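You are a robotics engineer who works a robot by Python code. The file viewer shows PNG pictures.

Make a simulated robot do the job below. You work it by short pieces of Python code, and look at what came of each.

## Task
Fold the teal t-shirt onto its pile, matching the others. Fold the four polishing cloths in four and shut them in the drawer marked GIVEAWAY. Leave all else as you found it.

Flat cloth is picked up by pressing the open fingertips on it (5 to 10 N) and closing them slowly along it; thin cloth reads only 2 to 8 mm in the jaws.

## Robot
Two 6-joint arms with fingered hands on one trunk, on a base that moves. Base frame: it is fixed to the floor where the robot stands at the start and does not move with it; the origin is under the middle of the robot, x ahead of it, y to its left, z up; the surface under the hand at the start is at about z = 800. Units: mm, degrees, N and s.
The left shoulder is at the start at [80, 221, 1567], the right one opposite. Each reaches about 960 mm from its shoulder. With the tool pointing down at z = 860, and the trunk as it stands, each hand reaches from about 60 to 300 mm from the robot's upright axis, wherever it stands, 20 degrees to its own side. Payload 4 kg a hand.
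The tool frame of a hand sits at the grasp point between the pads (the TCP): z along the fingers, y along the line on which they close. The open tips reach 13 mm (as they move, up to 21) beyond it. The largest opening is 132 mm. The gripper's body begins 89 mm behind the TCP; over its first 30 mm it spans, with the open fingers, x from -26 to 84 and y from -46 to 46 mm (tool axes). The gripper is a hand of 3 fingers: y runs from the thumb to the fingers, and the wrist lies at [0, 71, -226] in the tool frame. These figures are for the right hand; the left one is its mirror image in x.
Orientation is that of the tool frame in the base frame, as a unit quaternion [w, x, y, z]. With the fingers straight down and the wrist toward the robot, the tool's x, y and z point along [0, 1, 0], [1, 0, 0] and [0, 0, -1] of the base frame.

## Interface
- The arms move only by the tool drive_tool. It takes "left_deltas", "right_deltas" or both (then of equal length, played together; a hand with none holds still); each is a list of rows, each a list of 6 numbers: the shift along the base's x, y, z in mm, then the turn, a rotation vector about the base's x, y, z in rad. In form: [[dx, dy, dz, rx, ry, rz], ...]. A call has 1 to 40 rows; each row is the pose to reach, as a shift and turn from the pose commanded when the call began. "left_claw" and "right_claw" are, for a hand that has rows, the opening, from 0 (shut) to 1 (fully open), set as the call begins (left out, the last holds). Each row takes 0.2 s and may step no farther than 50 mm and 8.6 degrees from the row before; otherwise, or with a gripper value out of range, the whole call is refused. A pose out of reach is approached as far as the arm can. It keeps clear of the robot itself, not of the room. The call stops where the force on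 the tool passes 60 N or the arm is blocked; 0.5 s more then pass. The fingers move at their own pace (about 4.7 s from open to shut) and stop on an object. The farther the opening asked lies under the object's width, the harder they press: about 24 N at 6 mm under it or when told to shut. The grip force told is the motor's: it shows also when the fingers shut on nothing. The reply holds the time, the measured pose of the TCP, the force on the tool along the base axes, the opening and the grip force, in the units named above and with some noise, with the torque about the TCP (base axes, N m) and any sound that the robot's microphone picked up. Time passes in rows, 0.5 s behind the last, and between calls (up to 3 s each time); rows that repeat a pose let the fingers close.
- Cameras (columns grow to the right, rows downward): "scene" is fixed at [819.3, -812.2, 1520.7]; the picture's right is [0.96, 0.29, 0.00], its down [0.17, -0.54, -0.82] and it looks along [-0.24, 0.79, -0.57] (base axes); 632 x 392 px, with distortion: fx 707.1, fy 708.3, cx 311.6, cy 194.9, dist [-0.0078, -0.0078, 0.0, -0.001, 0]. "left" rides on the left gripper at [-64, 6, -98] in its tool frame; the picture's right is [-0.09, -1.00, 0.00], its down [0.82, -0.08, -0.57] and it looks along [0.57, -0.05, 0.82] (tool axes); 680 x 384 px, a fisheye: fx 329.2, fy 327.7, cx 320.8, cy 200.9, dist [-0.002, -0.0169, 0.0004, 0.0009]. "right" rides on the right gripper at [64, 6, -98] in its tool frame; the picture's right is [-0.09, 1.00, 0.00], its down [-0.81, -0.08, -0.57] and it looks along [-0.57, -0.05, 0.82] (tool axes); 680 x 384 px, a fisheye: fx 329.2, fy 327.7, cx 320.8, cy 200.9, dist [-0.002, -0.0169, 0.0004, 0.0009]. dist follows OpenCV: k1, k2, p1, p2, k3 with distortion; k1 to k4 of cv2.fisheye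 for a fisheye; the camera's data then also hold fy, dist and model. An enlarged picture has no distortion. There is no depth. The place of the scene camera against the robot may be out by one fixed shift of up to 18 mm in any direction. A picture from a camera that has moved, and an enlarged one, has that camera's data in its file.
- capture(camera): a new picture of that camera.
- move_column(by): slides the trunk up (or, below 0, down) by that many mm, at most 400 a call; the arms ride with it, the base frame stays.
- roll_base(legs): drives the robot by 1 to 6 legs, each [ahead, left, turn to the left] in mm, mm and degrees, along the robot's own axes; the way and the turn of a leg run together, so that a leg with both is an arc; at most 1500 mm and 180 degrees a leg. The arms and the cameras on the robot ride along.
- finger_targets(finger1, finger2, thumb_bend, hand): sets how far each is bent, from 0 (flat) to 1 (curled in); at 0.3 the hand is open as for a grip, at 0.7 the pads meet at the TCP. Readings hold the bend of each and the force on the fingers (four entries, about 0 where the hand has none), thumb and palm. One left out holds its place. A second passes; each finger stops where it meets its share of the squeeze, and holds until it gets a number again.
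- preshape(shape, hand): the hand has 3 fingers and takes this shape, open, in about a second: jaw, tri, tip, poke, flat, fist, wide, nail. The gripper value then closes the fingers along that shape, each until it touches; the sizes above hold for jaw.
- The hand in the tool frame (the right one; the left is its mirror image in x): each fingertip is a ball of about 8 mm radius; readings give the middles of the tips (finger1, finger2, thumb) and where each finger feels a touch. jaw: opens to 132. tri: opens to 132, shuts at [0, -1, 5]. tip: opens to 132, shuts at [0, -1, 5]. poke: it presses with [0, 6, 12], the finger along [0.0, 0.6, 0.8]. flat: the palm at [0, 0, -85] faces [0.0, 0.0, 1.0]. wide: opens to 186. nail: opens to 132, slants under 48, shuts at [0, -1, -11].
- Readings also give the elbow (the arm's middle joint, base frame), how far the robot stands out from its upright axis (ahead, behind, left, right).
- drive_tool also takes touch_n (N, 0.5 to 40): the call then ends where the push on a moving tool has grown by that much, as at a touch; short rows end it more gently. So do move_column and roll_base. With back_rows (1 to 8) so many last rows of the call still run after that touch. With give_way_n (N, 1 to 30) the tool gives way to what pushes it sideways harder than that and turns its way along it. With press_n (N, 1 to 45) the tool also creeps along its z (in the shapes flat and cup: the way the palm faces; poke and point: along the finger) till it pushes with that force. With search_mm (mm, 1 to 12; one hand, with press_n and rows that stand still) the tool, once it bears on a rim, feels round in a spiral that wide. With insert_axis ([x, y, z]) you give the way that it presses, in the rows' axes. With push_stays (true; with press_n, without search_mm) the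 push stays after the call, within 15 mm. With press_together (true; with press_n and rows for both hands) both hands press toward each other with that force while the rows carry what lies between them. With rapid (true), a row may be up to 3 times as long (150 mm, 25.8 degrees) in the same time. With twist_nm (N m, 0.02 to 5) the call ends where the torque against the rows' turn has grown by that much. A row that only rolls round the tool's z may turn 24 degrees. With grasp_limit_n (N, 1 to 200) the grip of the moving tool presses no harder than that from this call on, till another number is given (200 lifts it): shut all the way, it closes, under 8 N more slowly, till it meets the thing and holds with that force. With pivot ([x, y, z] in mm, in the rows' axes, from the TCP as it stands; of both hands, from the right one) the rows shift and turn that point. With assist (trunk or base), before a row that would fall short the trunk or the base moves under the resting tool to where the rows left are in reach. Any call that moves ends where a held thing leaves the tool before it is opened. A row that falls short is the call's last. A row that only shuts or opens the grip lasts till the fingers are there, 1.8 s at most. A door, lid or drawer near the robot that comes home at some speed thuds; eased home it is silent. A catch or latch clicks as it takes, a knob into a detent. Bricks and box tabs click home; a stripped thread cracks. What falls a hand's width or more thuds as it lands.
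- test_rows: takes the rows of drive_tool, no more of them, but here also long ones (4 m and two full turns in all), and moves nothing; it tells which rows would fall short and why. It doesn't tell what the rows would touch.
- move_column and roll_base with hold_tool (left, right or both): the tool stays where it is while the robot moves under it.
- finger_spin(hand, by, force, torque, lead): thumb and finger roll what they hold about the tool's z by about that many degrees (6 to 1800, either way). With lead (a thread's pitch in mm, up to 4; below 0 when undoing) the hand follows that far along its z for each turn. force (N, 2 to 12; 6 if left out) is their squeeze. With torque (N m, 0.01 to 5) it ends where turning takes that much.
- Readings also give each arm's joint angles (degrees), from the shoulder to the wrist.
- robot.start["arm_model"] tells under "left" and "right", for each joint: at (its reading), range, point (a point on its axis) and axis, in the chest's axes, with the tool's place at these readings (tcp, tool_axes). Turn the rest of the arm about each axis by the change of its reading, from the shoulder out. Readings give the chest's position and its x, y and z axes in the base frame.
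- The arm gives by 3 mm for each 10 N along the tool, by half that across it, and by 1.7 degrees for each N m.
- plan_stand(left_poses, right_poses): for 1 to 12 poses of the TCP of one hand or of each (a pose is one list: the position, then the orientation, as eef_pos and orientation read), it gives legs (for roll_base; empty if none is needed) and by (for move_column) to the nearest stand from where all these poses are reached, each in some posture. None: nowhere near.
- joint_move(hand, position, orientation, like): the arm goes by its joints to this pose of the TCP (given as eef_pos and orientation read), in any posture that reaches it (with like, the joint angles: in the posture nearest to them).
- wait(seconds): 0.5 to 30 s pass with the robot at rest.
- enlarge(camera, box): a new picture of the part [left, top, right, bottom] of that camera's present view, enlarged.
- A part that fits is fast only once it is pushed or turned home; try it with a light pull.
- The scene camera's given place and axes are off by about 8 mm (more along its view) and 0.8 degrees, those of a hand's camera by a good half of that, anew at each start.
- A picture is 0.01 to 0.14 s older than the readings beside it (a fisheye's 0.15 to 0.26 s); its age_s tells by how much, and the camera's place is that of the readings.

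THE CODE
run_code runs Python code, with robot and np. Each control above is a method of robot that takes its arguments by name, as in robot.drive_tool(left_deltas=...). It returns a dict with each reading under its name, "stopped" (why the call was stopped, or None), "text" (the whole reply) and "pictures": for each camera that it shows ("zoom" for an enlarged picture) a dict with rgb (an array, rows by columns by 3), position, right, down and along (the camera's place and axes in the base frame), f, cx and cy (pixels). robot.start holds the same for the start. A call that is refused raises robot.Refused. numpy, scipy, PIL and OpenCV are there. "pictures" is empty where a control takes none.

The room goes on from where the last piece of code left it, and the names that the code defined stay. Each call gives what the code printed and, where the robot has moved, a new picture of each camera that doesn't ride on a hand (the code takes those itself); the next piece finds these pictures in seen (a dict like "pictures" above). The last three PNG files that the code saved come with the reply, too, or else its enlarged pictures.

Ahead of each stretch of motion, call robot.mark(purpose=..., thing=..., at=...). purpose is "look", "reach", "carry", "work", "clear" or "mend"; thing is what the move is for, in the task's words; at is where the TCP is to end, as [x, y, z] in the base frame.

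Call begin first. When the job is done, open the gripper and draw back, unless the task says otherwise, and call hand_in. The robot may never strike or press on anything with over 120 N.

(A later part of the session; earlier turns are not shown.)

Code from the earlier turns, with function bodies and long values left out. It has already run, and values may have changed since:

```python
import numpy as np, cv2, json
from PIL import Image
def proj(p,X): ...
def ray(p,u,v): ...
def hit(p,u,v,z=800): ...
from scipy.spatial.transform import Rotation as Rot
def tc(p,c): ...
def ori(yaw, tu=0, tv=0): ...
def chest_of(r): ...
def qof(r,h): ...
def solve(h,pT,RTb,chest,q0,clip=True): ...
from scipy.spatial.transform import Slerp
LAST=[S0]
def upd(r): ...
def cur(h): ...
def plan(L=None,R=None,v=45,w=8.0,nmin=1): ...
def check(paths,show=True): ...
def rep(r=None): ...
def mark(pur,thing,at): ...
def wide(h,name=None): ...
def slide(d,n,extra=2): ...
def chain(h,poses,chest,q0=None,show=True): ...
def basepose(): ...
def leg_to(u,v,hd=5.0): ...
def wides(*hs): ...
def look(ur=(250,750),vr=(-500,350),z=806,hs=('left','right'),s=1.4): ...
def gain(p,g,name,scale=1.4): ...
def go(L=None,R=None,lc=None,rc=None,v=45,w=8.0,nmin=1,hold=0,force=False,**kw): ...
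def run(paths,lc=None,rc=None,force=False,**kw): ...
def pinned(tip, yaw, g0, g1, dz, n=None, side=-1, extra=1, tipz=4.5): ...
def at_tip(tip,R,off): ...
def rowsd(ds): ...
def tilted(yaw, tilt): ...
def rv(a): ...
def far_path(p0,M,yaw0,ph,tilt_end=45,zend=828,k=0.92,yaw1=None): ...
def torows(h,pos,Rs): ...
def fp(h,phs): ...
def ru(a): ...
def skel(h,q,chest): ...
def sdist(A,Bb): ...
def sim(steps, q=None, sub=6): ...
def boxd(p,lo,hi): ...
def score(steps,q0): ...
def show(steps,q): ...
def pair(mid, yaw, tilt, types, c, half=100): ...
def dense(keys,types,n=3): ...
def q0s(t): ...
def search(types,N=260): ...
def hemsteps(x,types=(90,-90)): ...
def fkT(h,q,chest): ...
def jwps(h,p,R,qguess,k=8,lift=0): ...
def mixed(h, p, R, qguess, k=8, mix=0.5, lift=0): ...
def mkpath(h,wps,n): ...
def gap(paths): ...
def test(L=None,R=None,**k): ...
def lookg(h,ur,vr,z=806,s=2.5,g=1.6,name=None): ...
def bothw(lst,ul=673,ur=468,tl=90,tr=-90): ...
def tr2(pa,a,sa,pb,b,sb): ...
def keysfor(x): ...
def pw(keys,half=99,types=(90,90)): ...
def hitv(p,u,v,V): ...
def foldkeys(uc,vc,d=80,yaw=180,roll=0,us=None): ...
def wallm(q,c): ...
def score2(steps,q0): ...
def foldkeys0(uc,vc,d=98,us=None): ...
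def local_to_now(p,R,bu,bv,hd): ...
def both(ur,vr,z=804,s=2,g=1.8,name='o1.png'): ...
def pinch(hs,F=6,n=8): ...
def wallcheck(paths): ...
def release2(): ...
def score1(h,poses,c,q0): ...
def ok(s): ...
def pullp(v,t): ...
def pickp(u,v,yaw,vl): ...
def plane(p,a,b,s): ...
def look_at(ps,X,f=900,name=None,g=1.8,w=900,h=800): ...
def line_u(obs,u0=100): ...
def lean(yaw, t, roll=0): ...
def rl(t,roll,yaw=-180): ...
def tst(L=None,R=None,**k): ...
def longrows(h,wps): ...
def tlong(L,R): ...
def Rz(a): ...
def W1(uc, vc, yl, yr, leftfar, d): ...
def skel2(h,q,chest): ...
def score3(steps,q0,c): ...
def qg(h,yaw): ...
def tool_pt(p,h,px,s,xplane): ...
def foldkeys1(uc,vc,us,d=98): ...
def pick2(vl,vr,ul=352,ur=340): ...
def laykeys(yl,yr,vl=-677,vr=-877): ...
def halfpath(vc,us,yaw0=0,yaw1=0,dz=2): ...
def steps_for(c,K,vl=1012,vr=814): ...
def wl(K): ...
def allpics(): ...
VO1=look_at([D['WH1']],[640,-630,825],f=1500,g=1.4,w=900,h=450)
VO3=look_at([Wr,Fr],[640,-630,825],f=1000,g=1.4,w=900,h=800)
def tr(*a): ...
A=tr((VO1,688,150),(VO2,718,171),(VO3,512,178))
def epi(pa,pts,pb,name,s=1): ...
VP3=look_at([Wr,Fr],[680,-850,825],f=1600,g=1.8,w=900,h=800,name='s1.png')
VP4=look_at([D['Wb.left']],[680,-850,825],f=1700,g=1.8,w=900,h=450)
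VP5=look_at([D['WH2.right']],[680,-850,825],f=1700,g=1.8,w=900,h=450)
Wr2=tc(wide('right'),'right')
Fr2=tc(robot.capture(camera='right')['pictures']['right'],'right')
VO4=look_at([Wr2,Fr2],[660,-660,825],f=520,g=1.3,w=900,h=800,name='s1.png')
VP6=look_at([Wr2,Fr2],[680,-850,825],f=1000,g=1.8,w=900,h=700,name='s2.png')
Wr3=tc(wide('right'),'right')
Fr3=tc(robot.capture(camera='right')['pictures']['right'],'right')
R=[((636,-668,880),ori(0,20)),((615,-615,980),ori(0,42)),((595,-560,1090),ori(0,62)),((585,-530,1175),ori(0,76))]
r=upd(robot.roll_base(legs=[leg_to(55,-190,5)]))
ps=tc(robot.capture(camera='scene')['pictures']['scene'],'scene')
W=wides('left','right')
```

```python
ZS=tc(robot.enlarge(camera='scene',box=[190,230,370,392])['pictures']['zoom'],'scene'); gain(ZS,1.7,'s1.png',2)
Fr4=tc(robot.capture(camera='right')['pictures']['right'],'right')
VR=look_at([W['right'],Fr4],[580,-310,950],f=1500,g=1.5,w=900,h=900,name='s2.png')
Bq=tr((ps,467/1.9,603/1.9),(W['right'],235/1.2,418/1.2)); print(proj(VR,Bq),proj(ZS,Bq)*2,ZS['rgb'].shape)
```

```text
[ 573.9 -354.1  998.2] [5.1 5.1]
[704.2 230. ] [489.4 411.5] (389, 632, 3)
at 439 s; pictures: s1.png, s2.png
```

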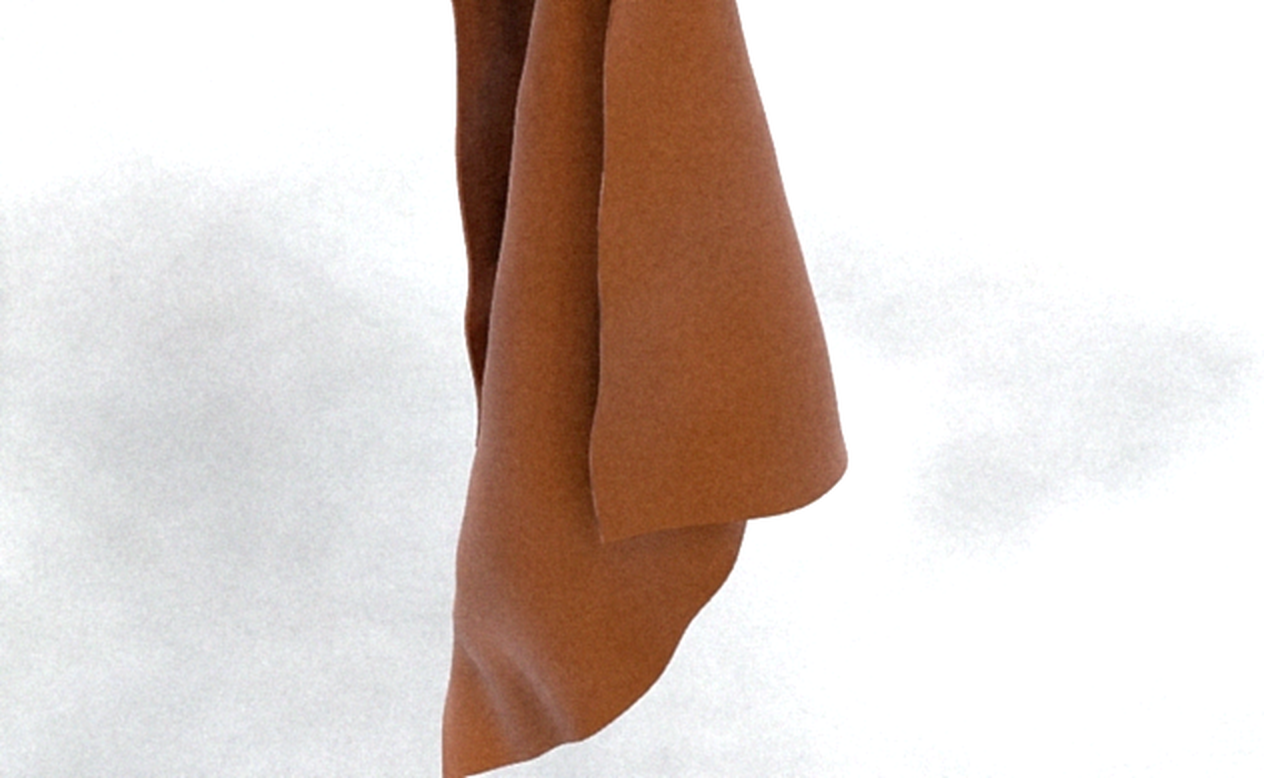

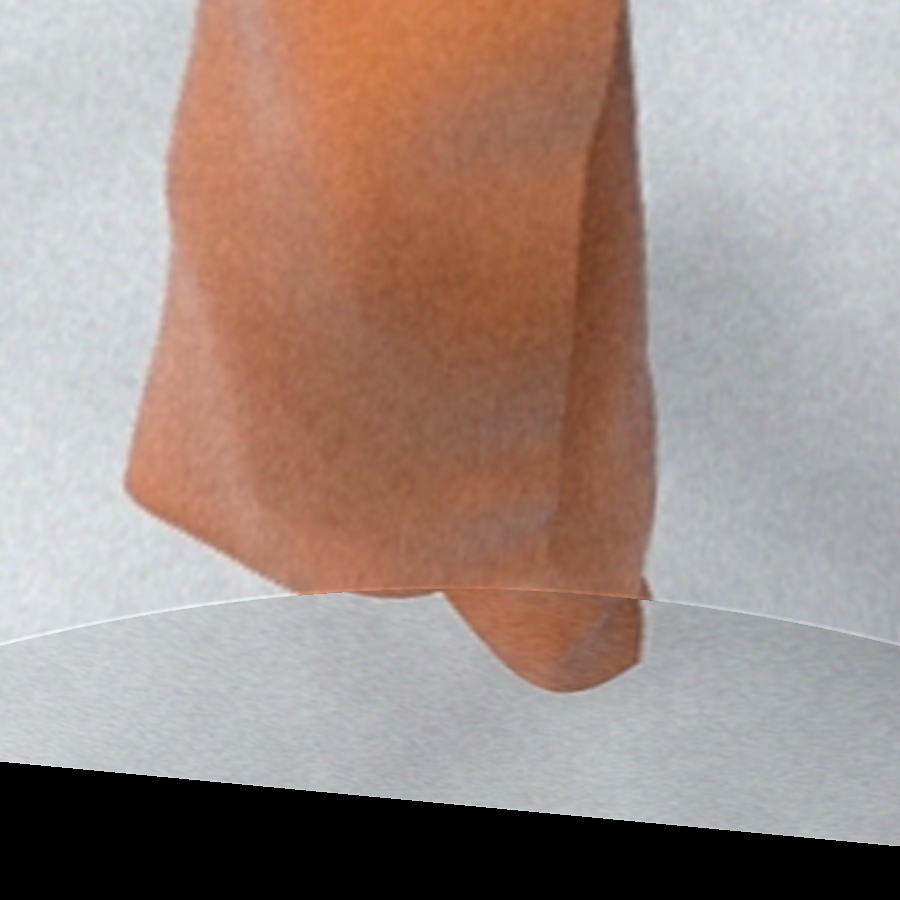

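```python
ps=tc(robot.capture(camera='scene')['pictures']['scene'],'scene')
ZS=tc(robot.enlarge(camera='scene',box=[130,120,420,392])['pictures']['zoom'],'scene'); gain(ZS,1.5,'s1.png',2)
W=wides('right'); Fr4=tc(robot.capture(camera='right')['pictures']['right'],'right')
VR=look_at([W['right'],Fr4],[580,-315,1060],f=600,g=1.5,w=900,h=1000,name='s2.png')
ZR=tc(robot.enlarge(camera='right',box=[0,100,150,260])['pictures']['zoom'],'right'); gain(ZR,1.5,'s3.png',1.4)
print(W['right']['position'])
```

```text
[ 483.7 -252.2 1204.8]
at 440 s; pictures: s1.png, s2.png, s3.png
```

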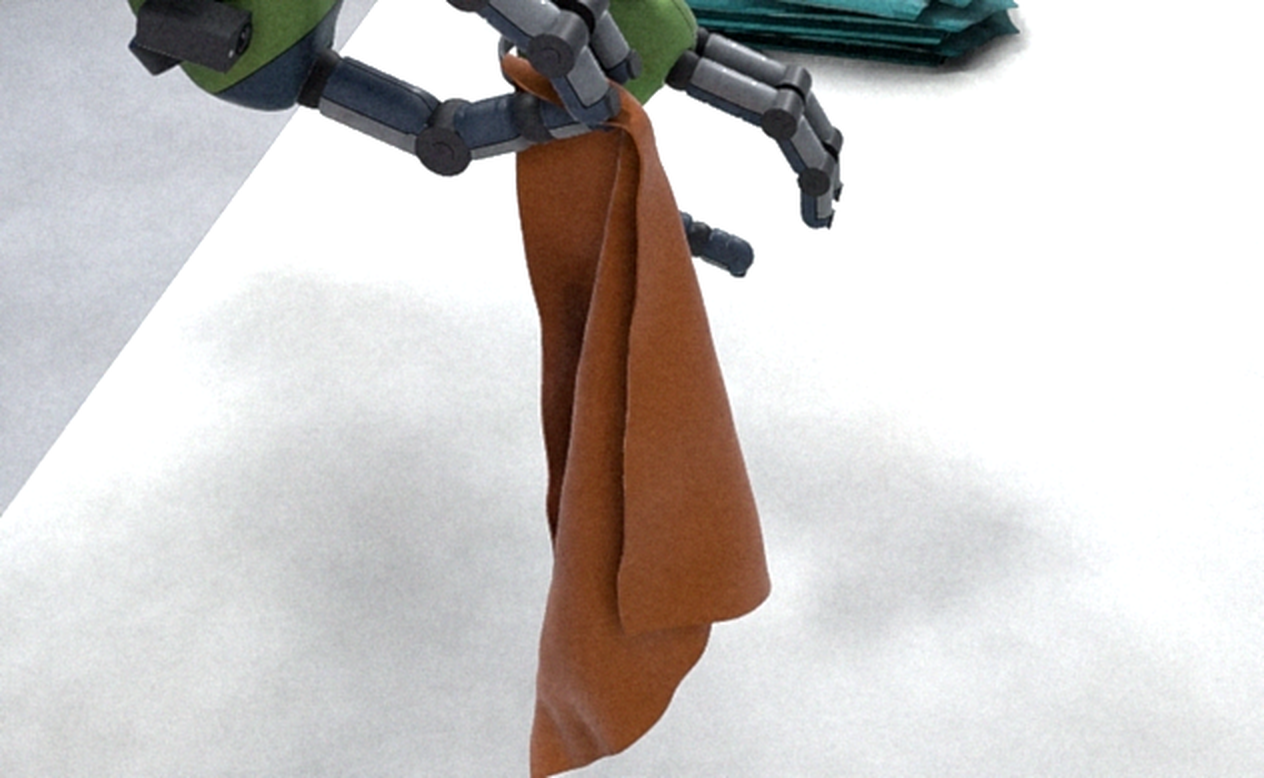

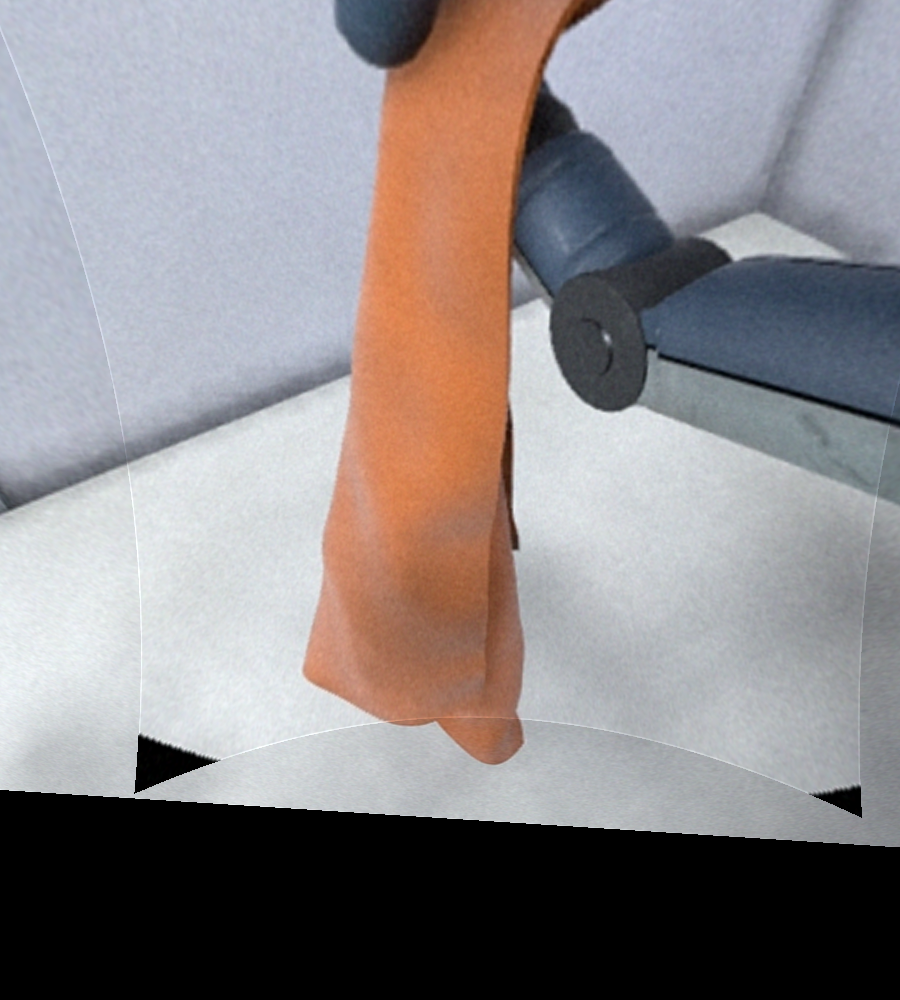

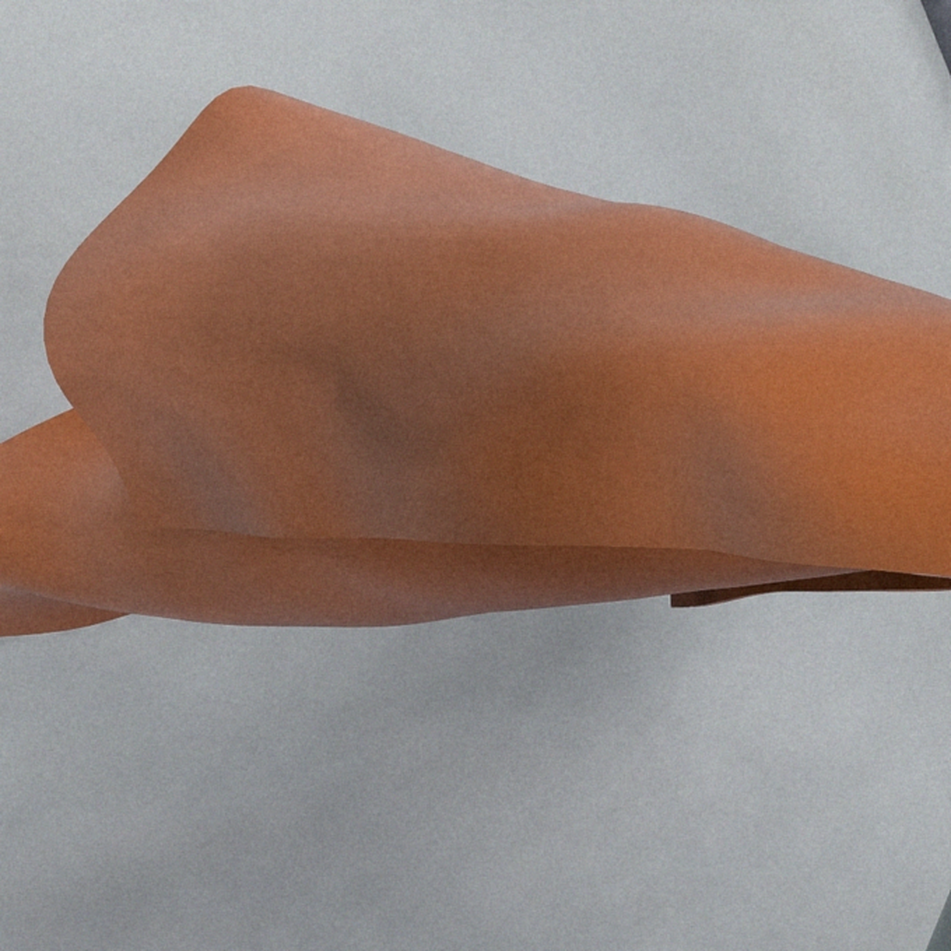

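```python
Cq=tr((ZS,625/2,633/2),(ZR,672/1.4,605/1.4))
def epi2(pa,pts,pb,name,s=2,g=1.5,rng=(100,1200)):
    im=cv2.resize(np.clip(pb['rgb']*float(g),0,255).astype(np.uint8),None,fx=s,fy=s,interpolation=cv2.INTER_CUBIC)
    for i,(u,v) in enumerate(pts):
        d=ray(pa,u,v); P=pa['position']+np.outer(np.linspace(*rng,400),d/np.linalg.norm(d)); uv=proj(pb,P)*s
        ok=(np.abs(uv)<4000).all(1); cv2.polylines(im,[uv[ok].astype(np.int32)],False,[(0,255,0),(0,255,255),(0,0,255),(255,0,255),(255,255,0),(255,255,255)][i%6],1)
    Image.fromarray(im).save(name)
ZR2=tc(robot.enlarge(camera='right',box=[0,130,70,230])['pictures']['zoom'],'right'); gain(ZR2,1.6,'s2.png',1.4)
epi2(ZR,[(125/1.4,520/1.4),(400/1.4,540/1.4),(720/1.4,550/1.4),(45/1.4,330/1.4),(245/1.4,87/1.4)],ZS,'s1.png',rng=(150,450))
```

```text
[ 597.6 -362.7  973.3] [1.5 1.5]
at 440 s; pictures: s2.png, s1.png
```

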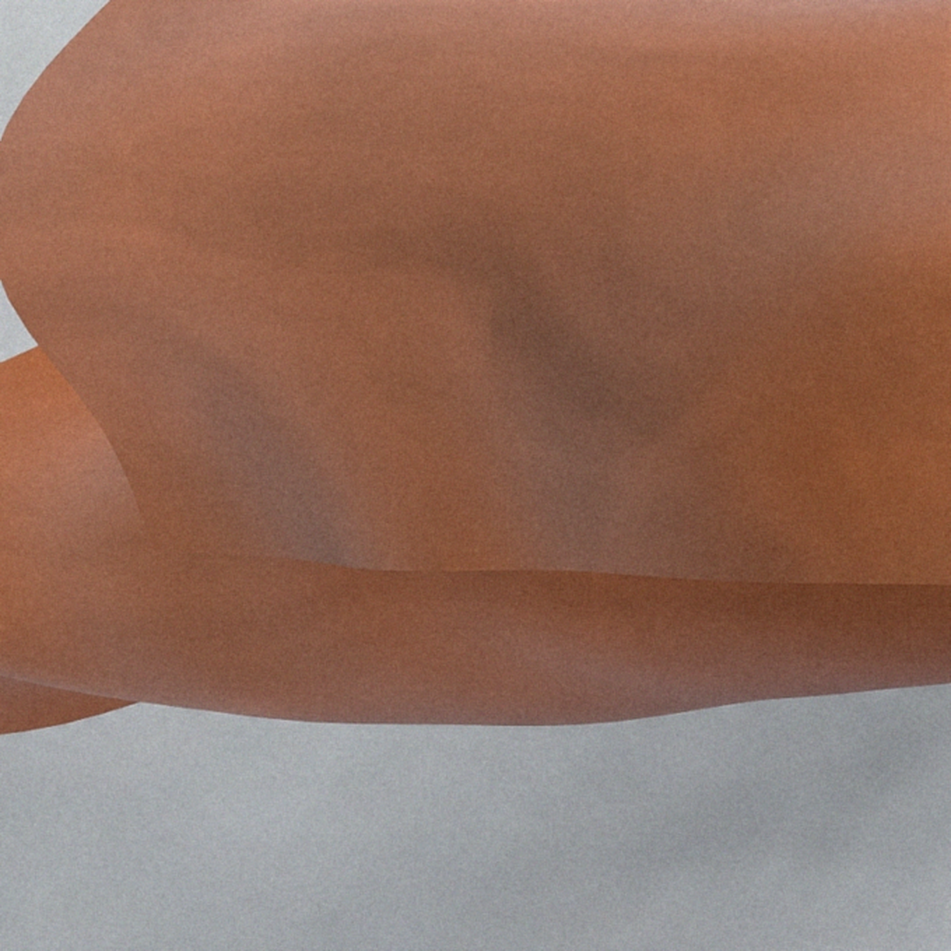

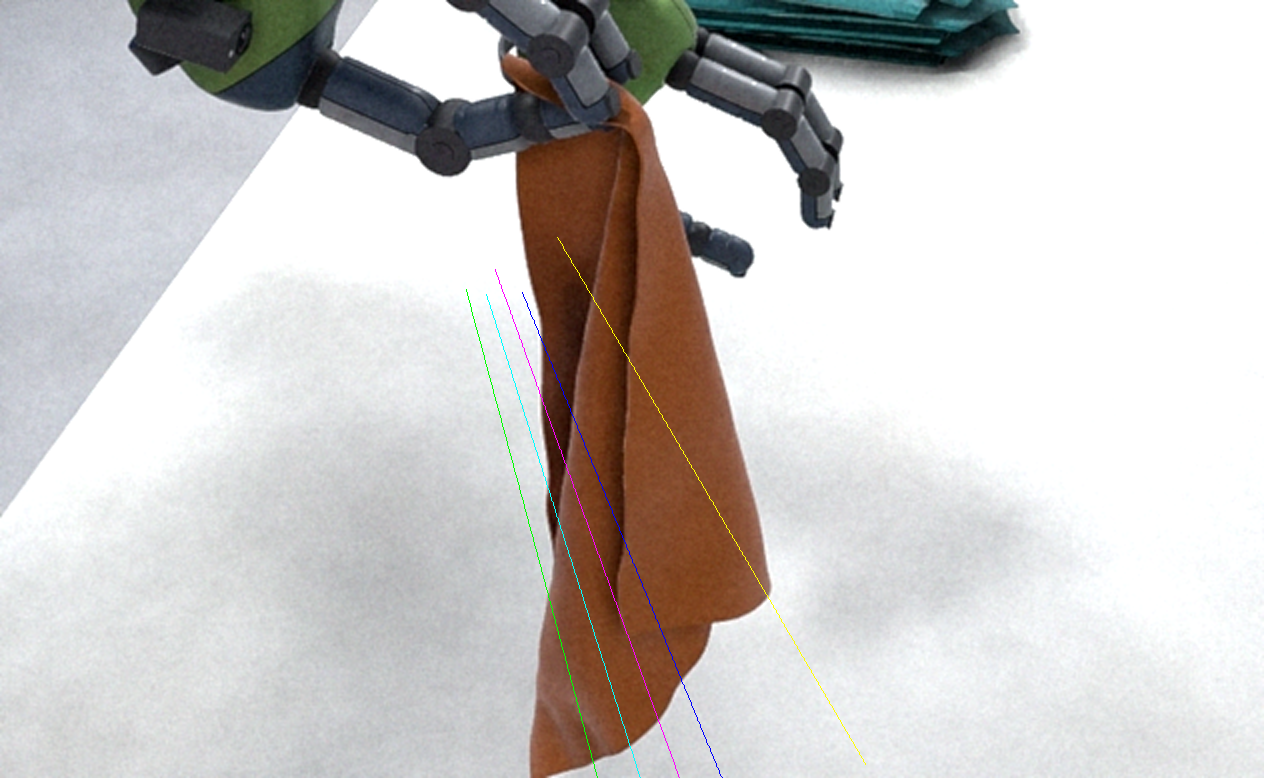

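```python
Bq=tr((ZS,553/2,612/2),(ZR,125/1.4,525/1.4)); print(np.linalg.norm(Bq-cur('right')[0]))
tr((ZS,549/2,495/2),(ZR,400/1.4,540/1.4)); tr((ZS,540/2,330/2),(ZR,720/1.4,550/1.4)); tr((ZS,768/2,595/2),(ZR,245/1.4,87/1.4))
def side(az,el,thumb='right'):
    # fingers point at azimuth az (deg from +u toward +v), el below the horizontal; closing axis level
    a,e=np.radians(az),np.radians(el); z=np.array([np.cos(a)*np.cos(e),np.sin(a)*np.cos(e),-np.sin(e)]); y=np.array([-np.sin(a),np.cos(a),0])*(1 if thumb=='right' else -1)
    return np.column_stack([np.cross(y,z),y,z])
c=chest_of(LAST[0])
for az,el in((0,10),(0,25),(-15,10),(-15,25),(-30,15)):
    Rg=side(az,el); p=Bq+np.array([20,0,18])
    Rm=Slerp([0,1],Rot.from_matrix([cur('left')[1],Rg]))(np.linspace(0.2,1,5)).as_matrix()
    poses=[(cur('left')[0]+(p-Rg[:,2]*60-cur('left')[0])*f,Rm[i]) for i,f in enumerate(np.linspace(0.2,1,5))]+[(p,Rg)]
    print(az,el); q=chain('left',poses[:-2],c,show=False); q=chain('left',poses[-2:],c,q0=q)
    print('gap',sdist(skel('left',q,c),skel('right',qof(LAST[0],'right'),c)))
```

```text
[ 556.1 -315.9  930. ] [0.4 0.4]
246.8636313639302
[ 559.3 -318.1  995.4] [0.3 0.3]
[ 558.3 -313.7 1070.9] [0.4 0.4]
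[ 633.1 -255.8  895.3] [0.2 0.2]
0 10
   left [ 517. -316.  958.] [ -63.   -3.   73. -115.  -25.  173.] e 169 m -1 elbow [ 140.   14. 1139.] wrist [ 278. -263.  988.]
   left [ 576. -316.  948.] [ -58.    6.   57. -136.  -26.  173.] e 249 m -1 elbow [ 171.  -34. 1146.] wrist [ 321. -277.  955.]
gap 120.87271542407021
0 25
   left [ 522. -316.  973.] [-56.  -7.  91. -43. -19. 152.] e 0 m 20 elbow [ 129.   34. 1139.] wrist [ 317. -245. 1069.]
   left [ 576. -316.  948.] [-49.  -1.  80. -33. -11. 142.] e 0 m 30 elbow [ 155.    4. 1140.] wrist [ 371. -245. 1043.]
gap 69.16149161414202
-15 10
   left [ 519. -301.  958.] [-47. -11.  83. 141. -13. -46.] e 0 m 23 elbow [ 109.   54. 1140.] wrist [ 323. -175.  998.]
   left [ 576. -316.  948.] [-41.  -2.  72. 131. -18. -37.] e 0 m 33 elbow [ 149.   15. 1139.] wrist [ 380. -190.  987.]
gap 97.77574260370812
-15 25
   left [ 524. -302.  973.] [-44. -12.  96.  43. -18.  61.] e 0 m 51 elbow [ 105.   56. 1141.] wrist [ 344. -181. 1069.]
   left [ 576. -316.  948.] [-40.  -3.  83.  60. -19.  42.] e 0 m 63 elbow [ 145.   19. 1139.] wrist [ 397. -195. 1043.]
gap 69.92586119037526
-30 15
   left [ 526. -287.  964.] [-31. -12.  88.  89. -39.   2.] e 0 m 54 elbow [  97.   51. 1141.] wrist [ 372. -117. 1022.]
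   left [ 576. -316.  948.] [-31.  -2.  76.  92. -39.  -2.] e 0 m 64 elbow [ 151.   18. 1139.] wrist [ 423. -146. 1007.]
gap 89.73137913334648
at 440 s; pictures: none, as the robot has not moved
```

```python
for zz in (925,915,905): print(hit(ZR,45/1.4,330/1.4,zz).round(),hit(ZR,75/1.4,408/1.4,zz).round())
Rg=side(0,27); Sl=Slerp([0,1],Rot.from_matrix([cur('left')[1],Rg]))
L=[((545,-140,972),Sl(0.3).as_matrix()),((515,-235,977),Sl(0.7).as_matrix()),((522,-304,976),Rg)]
print(tst(L,None,v=30,w=7)); rows,paths=plan(L,None,30,7); check(paths)
q=qof(LAST[0],'left'); qr=qof(LAST[0],'right')
for p,R_ in zip(*paths['left']):
    q,e=solve('left',p,R_,c,q); print(p.round(),q.round(),round(sdist(skel('left',q,c),skel('right',qr,c))))
```

```text
[ 570. -285.  925.] [ 565. -298.  925.]
[ 573. -286.  915.] [ 568. -299.  915.]
[ 576. -288.  905.] [ 571. -301.  905.]
every row is in reach
left n 15 max err 0 min margin 17 q min [-54. -15.  94. -32. -98.  18.] max [-16.  -1. 112.  17. -20. 143.] end [-54.  -8.  94. -32. -20. 143.]
[595. -83. 966.] [-16.  -1. 104.   1. -98.  18.] 96
[582. -95. 968.] [-18.  -4. 106.   4. -95.  23.] 94
[ 567. -110.  969.] [-19.  -7. 109.   8. -91.  29.] 92
[ 553. -126.  971.] [-21.  -9. 110.  11. -87.  36.] 92
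[ 544. -143.  972.] [-24. -11. 111.  14. -81.  42.] 90
[ 535. -160.  973.] [-26. -13. 112.  16. -75.  48.] 89
[ 528. -178.  975.] [-30. -14. 112.  17. -68.  54.] 85
[ 522. -196.  976.] [-33. -15. 111.  17. -60.  61.] 80
[ 517. -214.  977.] [-37. -15. 110.  16. -53.  69.] 75
[ 515. -232.  977.] [-41. -15. 108.  14. -45.  77.] 69
[ 515. -250.  977.] [-44. -14. 105.   9. -37.  87.] 64
[ 516. -267.  977.] [-48. -13. 102.   2. -30.  99.] 60
[ 518. -284.  977.] [-51. -11.  99. -10. -24. 116.] 58
[ 520. -298.  976.] [-53.  -9.  96. -24. -21. 133.] 58
[ 522. -304.  976.] [-54.  -8.  94. -32. -20. 143.] 58
at 440 s; pictures: scene
```

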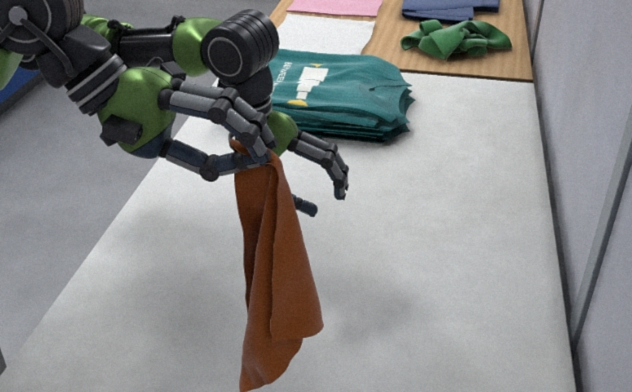

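```python
pr,Rr=cur('right')
L=[((545,-135,972),Sl(0.3).as_matrix()),((515,-225,977),Sl(0.7).as_matrix()),((518,-292,977),Rg)]
R=[(pr+[0,-3,0],Rz(-35)@Rr)]
print(tst(L,R,v=25,w=7)); rows,paths=plan(L,R,25,7); check(paths)
ql=qof(LAST[0],'left'); qr=qof(LAST[0],'right'); gm=999
for (p,R_),(p2,R2) in zip(zip(*paths['left']),zip(*paths['right'])):
    ql,e=solve('left',p,R_,c,ql); qr,e=solve('right',p2,R2,c,qr); gm=min(gm,sdist(skel('left',ql,c),skel('right',qr,c)))
print(gm,ql.round(),qr.round())
assert gm>35
mark('reach','orange polishing cloth',(576,-302,948))
go(L,R,lc=0.27,v=25,w=7)
```

```text
every row is in reach
left n 15 max err 0 min margin 17 q min [-53. -16.  96. -30. -98.  18.] max [-16.  -1. 112.  18. -19. 141.] end [-53. -10.  96. -30. -19. 141.]
right n 15 max err 0 min margin 8 q min [ -37.  -11.  121.  -36. -107.   21.] max [-23.   2. 135. -15. -90.  57.] end [ -37.    2.  121.  -36. -107.   57.]
22.163370436092606 [-53. -10.  96. -30. -19. 141.] [ -37.    2.  121.  -36. -107.   57.]
Traceback (most recent call last):
  File "code200", line 9, in <module>
    assert gm>35
           ^^^^^
AssertionError
at 440 s; pictures: scene
```

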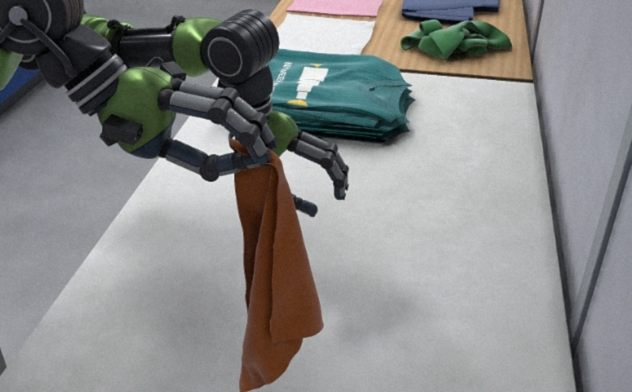

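```python
W=wides('left','right'); Fl=tc(robot.capture(camera='left')['pictures']['left'],'left')
VL=look_at([W['left'],Fl],[570,-305,940],f=650,g=1.5,w=1000,h=900,name='s2.png')
ZS=tc(robot.enlarge(camera='scene',box=[130,180,380,392])['pictures']['zoom'],'scene'); gain(ZS,1.5,'s1.png',2)
Fr4=tc(robot.capture(camera='right')['pictures']['right'],'right')
VR=look_at([W['right'],Fr4],[570,-310,950],f=1400,g=1.5,w=900,h=800,name='s3.png')
print(W['left']['position'],W['right']['position'])
```

```text
[ 547.3 -137.7 1044.2] [ 483.7 -252.2 1204.8]
at 440 s; pictures: s2.png, s1.png, s3.png
```

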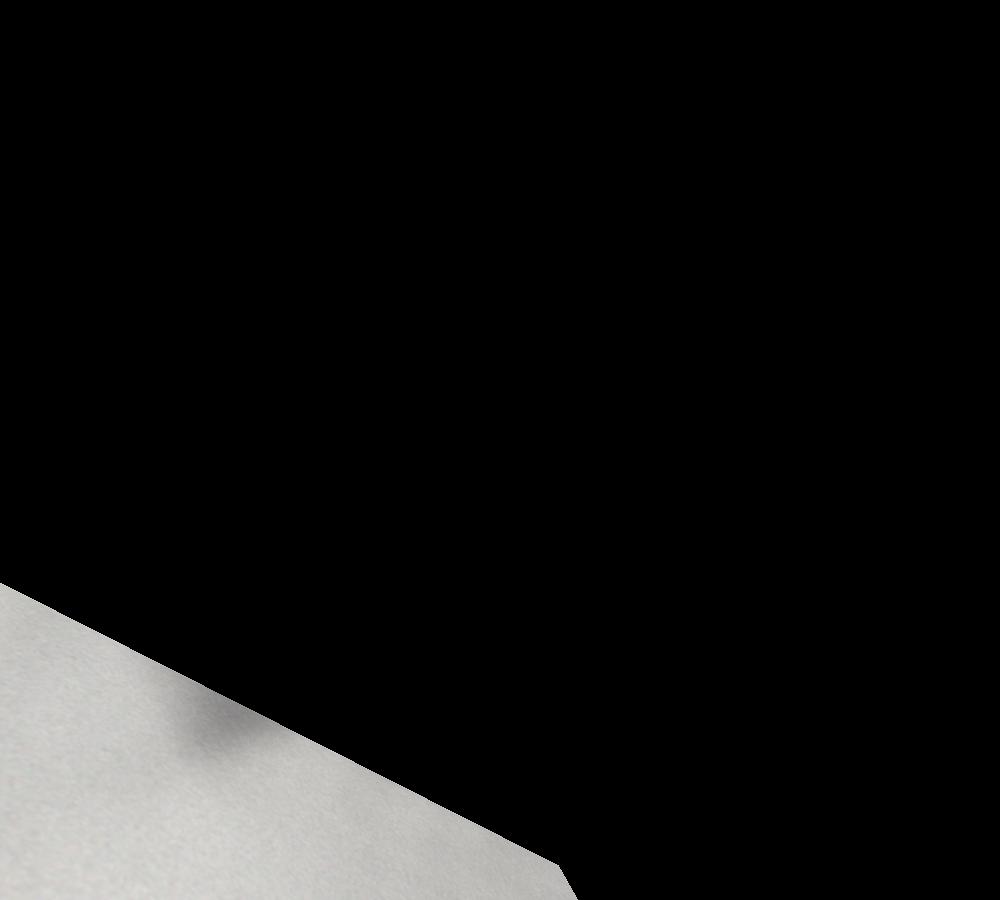

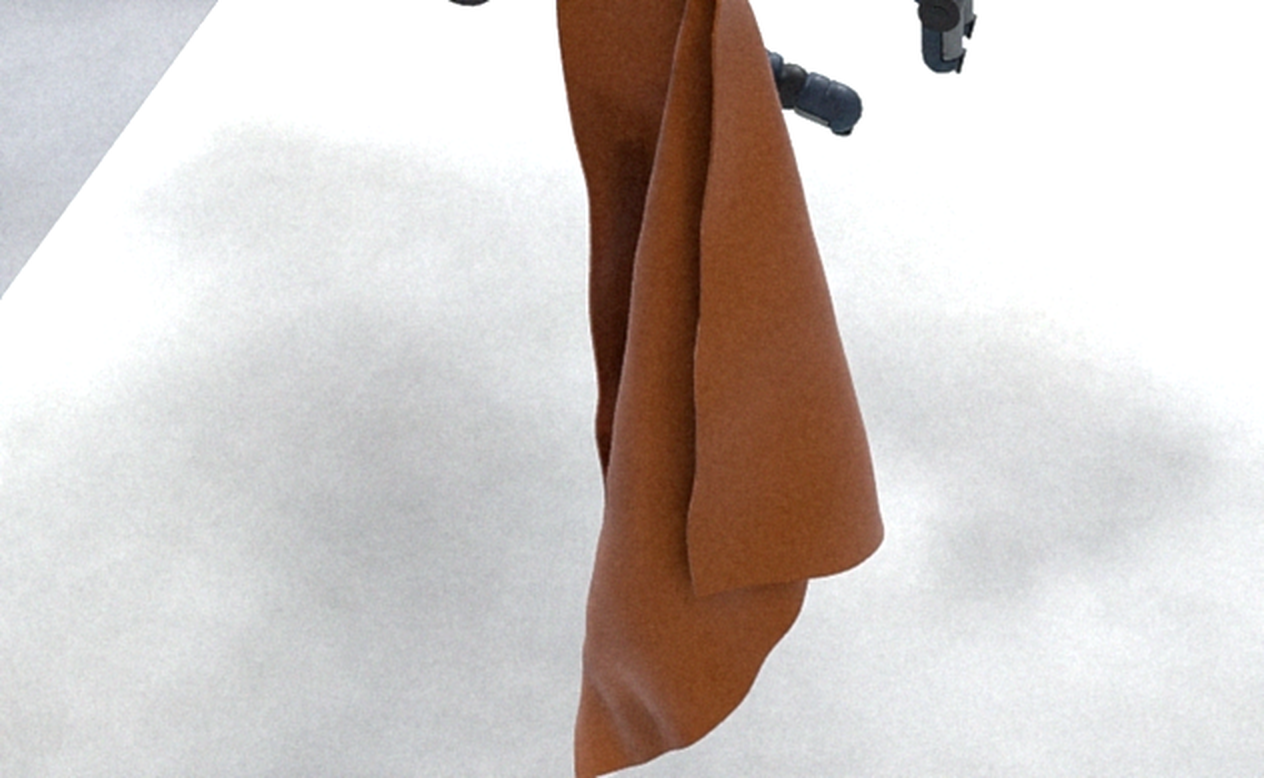

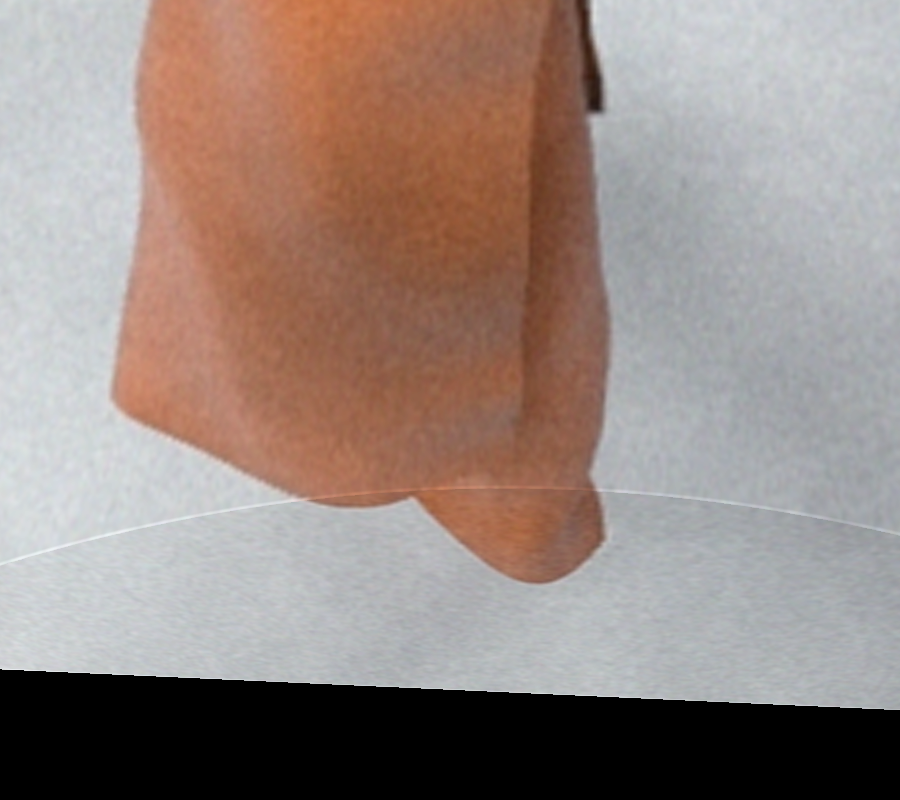

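```python
ql0=ql.copy(); qr0=qr.copy()
for du,dv,yw,az,el in [(0,0,-35,0,27),(0,0,-25,0,27),(40,0,-35,0,20),(60,0,-35,0,15),(60,30,-35,0,15),(60,-40,-35,0,15),(60,0,-35,-8,15),(60,0,-25,0,15),(60,60,-30,0,15)]:
    P=pr+[du,dv,0]; Bn=P+Rz(yw)@(Bq-pr); Rg_=side(az,el); out=[]
    q2,e2=solve('right',P,Rz(yw)@Rr,c,qr0); q1=ql0
    for back in(60,0):
        q1,e1=solve('left',Bn+[20,0,18]-Rg_[:,2]*back,Rg_,c,q1); out.append((q1.round().tolist(),round(e1),round(sdist(skel('left',q1,c),skel('right',q2,c)))))
    print((du,dv,yw,az,el),q2.round(),round(e2),out)
```

```text
(0, 0, -35, 0, 27) [ -37.    2.  121.  -36. -108.   58.] 0 [([-53.0, -8.0, 94.0, -30.0, -19.0, 140.0], 0, 19), ([-46.0, -2.0, 83.0, -15.0, -12.0, 124.0], 0, 63)]
(0, 0, -25, 0, 27) [ -35.   -3.  126.  -32. -102.   48.] 0 [([-54.0, -8.0, 94.0, -32.0, -20.0, 142.0], 0, 40), ([-47.0, -1.0, 83.0, -18.0, -12.0, 127.0], 0, 66)]
(40, 0, -35, 0, 20) [ -34.    7.  115.  -35. -105.   56.] 0 [([-50.0, -4.0, 85.0, -53.0, -10.0, 158.0], 0, 39), ([-43.0, 3.0, 73.0, -47.0, -2.0, 151.0], 0, 70)]
(60, 0, -35, 0, 15) [ -32.    9.  112.  -34. -104.   55.] 0 [([-50.0, -1.0, 77.0, -103.0, -10.0, 173.0], 122, 52), ([-51.0, 11.0, 47.0, -151.0, -22.0, 173.0], 315, 81)]
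(60, 30, -35, 0, 15) [ -36.   12.  109.  -35. -105.   58.] 0 [([-47.0, -5.0, 81.0, -107.0, -7.0, 173.0], 135, 57), ([-49.0, 9.0, 48.0, -159.0, -23.0, 173.0], 342, 96)]
(60, -40, -35, 0, 15) [ -27.    6.  116.  -33. -102.   51.] 0 [([-54.0, 4.0, 71.0, -102.0, -13.0, 173.0], 122, 45), ([-54.0, 17.0, 40.0, -146.0, -24.0, 173.0], 300, 63)]
(60, 0, -35, -8, 15) [ -32.    9.  112.  -34. -104.   55.] 0 [([-42.0, -5.0, 81.0, -72.0, 7.0, 171.0], 0, 80), ([-37.0, 4.0, 68.0, -64.0, 13.0, 161.0], 0, 88)]
(60, 0, -25, 0, 15) [-30.   5. 118. -30. -99.  45.] 0 [([-51.0, -1.0, 77.0, -102.0, -10.0, 173.0], 119, 62), ([-51.0, 11.0, 49.0, -149.0, -21.0, 173.0], 307, 88)]
(60, 60, -30, 0, 15) [ -38.   12.  109.  -34. -103.   56.] 0 [([-41.0, -8.0, 84.0, 4.0, 2.0, 96.0], 0, 74), ([-35.0, -0.0, 73.0, -49.0, 8.0, 147.0], 0, 88)]
at 440 s; pictures: none, as the robot has not moved
```

```python
P=pr+[45,0,0]; yw=-32; Bn=P+Rz(yw)@(Bq-pr); print(Bn)
Rg=side(0,28); Sl=Slerp([0,1],Rot.from_matrix([cur('left')[1],Rg]))
pre=Bn+[20,10,20]-Rg[:,2]*60
L=[((570,-135,970),Sl(0.3).as_matrix()),((556,-225,975),Sl(0.7).as_matrix()),(pre,Rg)]
R=[(P,Rz(yw)@Rr)]
def gapcheck(paths):
    c=chest_of(LAST[0]); q={h:qof(LAST[0],h) for h in('left','right')}; gm=999
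    n=len(next(iter(paths.values()))[0])
    for i in range(n):
        for h in paths: q[h],e=solve(h,paths[h][0][i],paths[h][1][i],c,q[h])
        gm=min(gm,sdist(skel('left',q['left'],c),skel('right',q['right'],c)))
    return gm
print(tst(L,R,v=25,w=7)); rows,paths=plan(L,R,25,7); check(paths); gm=gapcheck(paths); print(gm)
assert gm>35
mark('reach','orange polishing cloth',Bn+[20,0,20])
go(L,R,lc=0.27,v=25,w=7)
```

```text
[ 604.9 -303.4  930. ]
every row is in reach
left n 15 max err 0 min margin 18 q min [-46. -11.  91.  -8. -97.  18.] max [-16.  -1. 108.  20. -18. 118.] end [-46.  -4.  91.  -8. -18. 118.]
right n 15 max err 0 min margin 12 q min [ -33.  -11.  116.  -34. -103.   21.] max [-23.   6. 135. -15. -90.  53.] end [ -33.    6.  116.  -34. -103.   53.]
29.69582021874203
Traceback (most recent call last):
  File "code203", line 14, in <module>
    assert gm>35
           ^^^^^
AssertionError
at 440 s; pictures: scene
```

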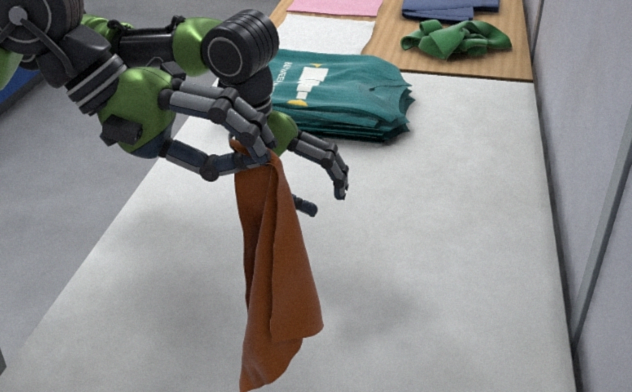

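```python
def closest(A_,B_):
    t=np.linspace(0,1,12)[:,None]; best=(1e9,)
    for i,(a,b,r) in enumerate(A_):
        for j,(c_,d,s_) in enumerate(B_):
            m=np.linalg.norm((a+t*(b-a))[:,None]-(c_+t*(d-c_))[None],axis=2).min()-r-s_
            if m<best[0]: best=(round(m),i,j,a.round(),b.round(),c_.round(),d.round())
    return best
q={h:qof(LAST[0],h) for h in('left','right')}
for i in range(len(paths['left'][0])):
    for h in paths: q[h],e=solve(h,paths[h][0][i],paths[h][1][i],c,q[h])
    if i>9: print(closest(skel('left',q['left'],c),skel('right',q['right'],c)))
for el,az in((22,-3),(20,-4),(24,0)):
    Rg=side(az,el); Sl=Slerp([0,1],Rot.from_matrix([cur('left')[1],Rg])); pre=Bn+[20,10,20]-Rg[:,2]*55
    L=[((570,-135,966),Sl(0.3).as_matrix()),((558,-225,968),Sl(0.7).as_matrix()),(pre,Rg)]
    rows,paths=plan(L,R,25,7); check({'left':paths['left']}); print(el,az,gapcheck(paths))
```

```text
(55, 5, 3, array([ 500., -252., 1084.]), array([ 500., -252., 1084.]), array([ 433., -227., 1298.]), array([ 494., -258., 1219.]))
(49, 2, 2, array([ 200.,  -29., 1102.]), array([ 377., -180., 1105.]), array([ 274., -323., 1171.]), array([ 440., -220., 1298.]))
(40, 2, 2, array([ 205.,  -39., 1099.]), array([ 374., -199., 1095.]), array([ 282., -317., 1172.]), array([ 447., -213., 1298.]))
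(34, 3, 2, array([ 373., -215., 1088.]), array([ 447., -276., 1045.]), array([ 288., -312., 1173.]), array([ 453., -207., 1298.]))
(30, 3, 1, array([ 373., -223., 1084.]), array([ 448., -283., 1044.]), array([ 196., -371., 1147.]), array([ 291., -310., 1174.]))
left n 15 max err 0 min margin 18 q min [-45. -12.  88.  -0. -97.  18.] max [-16.  -1. 107.  25.  -9. 105.] end [-45.  -5.  88.  -0.  -9. 105.]
22 -3 54.367669986342634
left n 15 max err 0 min margin 18 q min [-45. -12.  86.   1. -97.  18.] max [-16.  -1. 107.  27.  -6.  94.] end [-45.  -6.  86.   9.  -6.  94.]
20 -4 62.723300091545354
left n 15 max err 0 min margin 18 q min [-47. -11.  88. -19. -97.  18.] max [-16.  -1. 107.  21. -13. 126.] end [-47.  -4.  88. -19. -13. 126.]
24 0 40.39123135844952
at 440 s; pictures: none, as the robot has not moved
```

```python
Rg=side(-2,24); Sl=Slerp([0,1],Rot.from_matrix([cur('left')[1],Rg])); pre=Bn+[20,10,20]-Rg[:,2]*55
L=[((570,-135,966),Sl(0.3).as_matrix()),((558,-225,968),Sl(0.7).as_matrix()),(pre,Rg)]
rows,paths=plan(L,R,25,7); gm=gapcheck(paths); print(gm); assert gm>38
mark('reach','orange polishing cloth',Bn+[20,0,20])
r=go(L,R,lc=0.27,v=25,w=7)
```

```text
46.688785088339955
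t 443.9 stopped None base [76.4, -190.4, 4.6] chest [72.6, -186.9, 1515.6]
  left [ 575.1 -293.1  973. ] y ['0.03', '1.00', '-0.00'] z ['0.91', '-0.03', '-0.41'] F [0.5, -0.3, 2.1] gap 35.7 grip 0.0 q [-46.  -5.  90.  -6. -12. 112.]
  right [ 625.  -317.9 1175.6] y ['0.20', '-0.14', '0.97'] z ['0.81', '-0.54', '-0.24'] F [-1.4, 0.0, -0.2] gap 0.0 grip 14.9 q [ -33.    6.  117.  -34. -104.   53.]
at 444 s; pictures: scene
```

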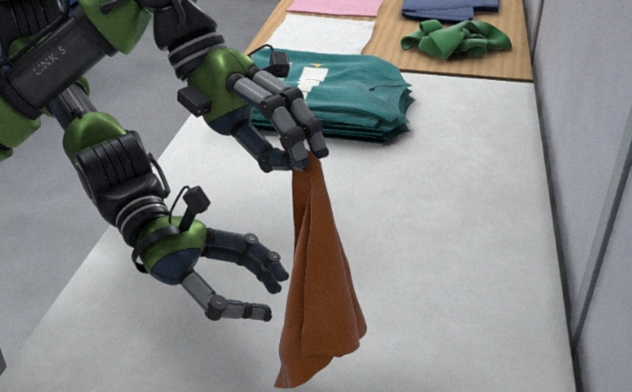

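```python
W=wides('left','right'); Fl=tc(robot.capture(camera='left')['pictures']['left'],'left')
VL=look_at([W['left'],Fl],Bn+[10,0,15],f=750,g=1.7,w=1000,h=900,name='s2.png')
ZS=tc(robot.enlarge(camera='scene',box=[200,220,420,392])['pictures']['zoom'],'scene'); gain(ZS,1.5,'s1.png',2)
Fr4=tc(robot.capture(camera='right')['pictures']['right'],'right')
VR=look_at([W['right'],Fr4],Bn+[10,0,15],f=1400,g=1.5,w=900,h=800,name='s3.png')
print(W['left']['position'],W['right']['position'],proj(VL,Bn),proj(VR,Bn),proj(ZS,Bn)*2)
```

```text
[ 514.3 -275.  1066.2] [ 578.5 -211.5 1204.9] [512.4 527.6] [494.8 442.2] [545.9 507.4]
at 445 s; pictures: s2.png, s1.png, s3.png
```

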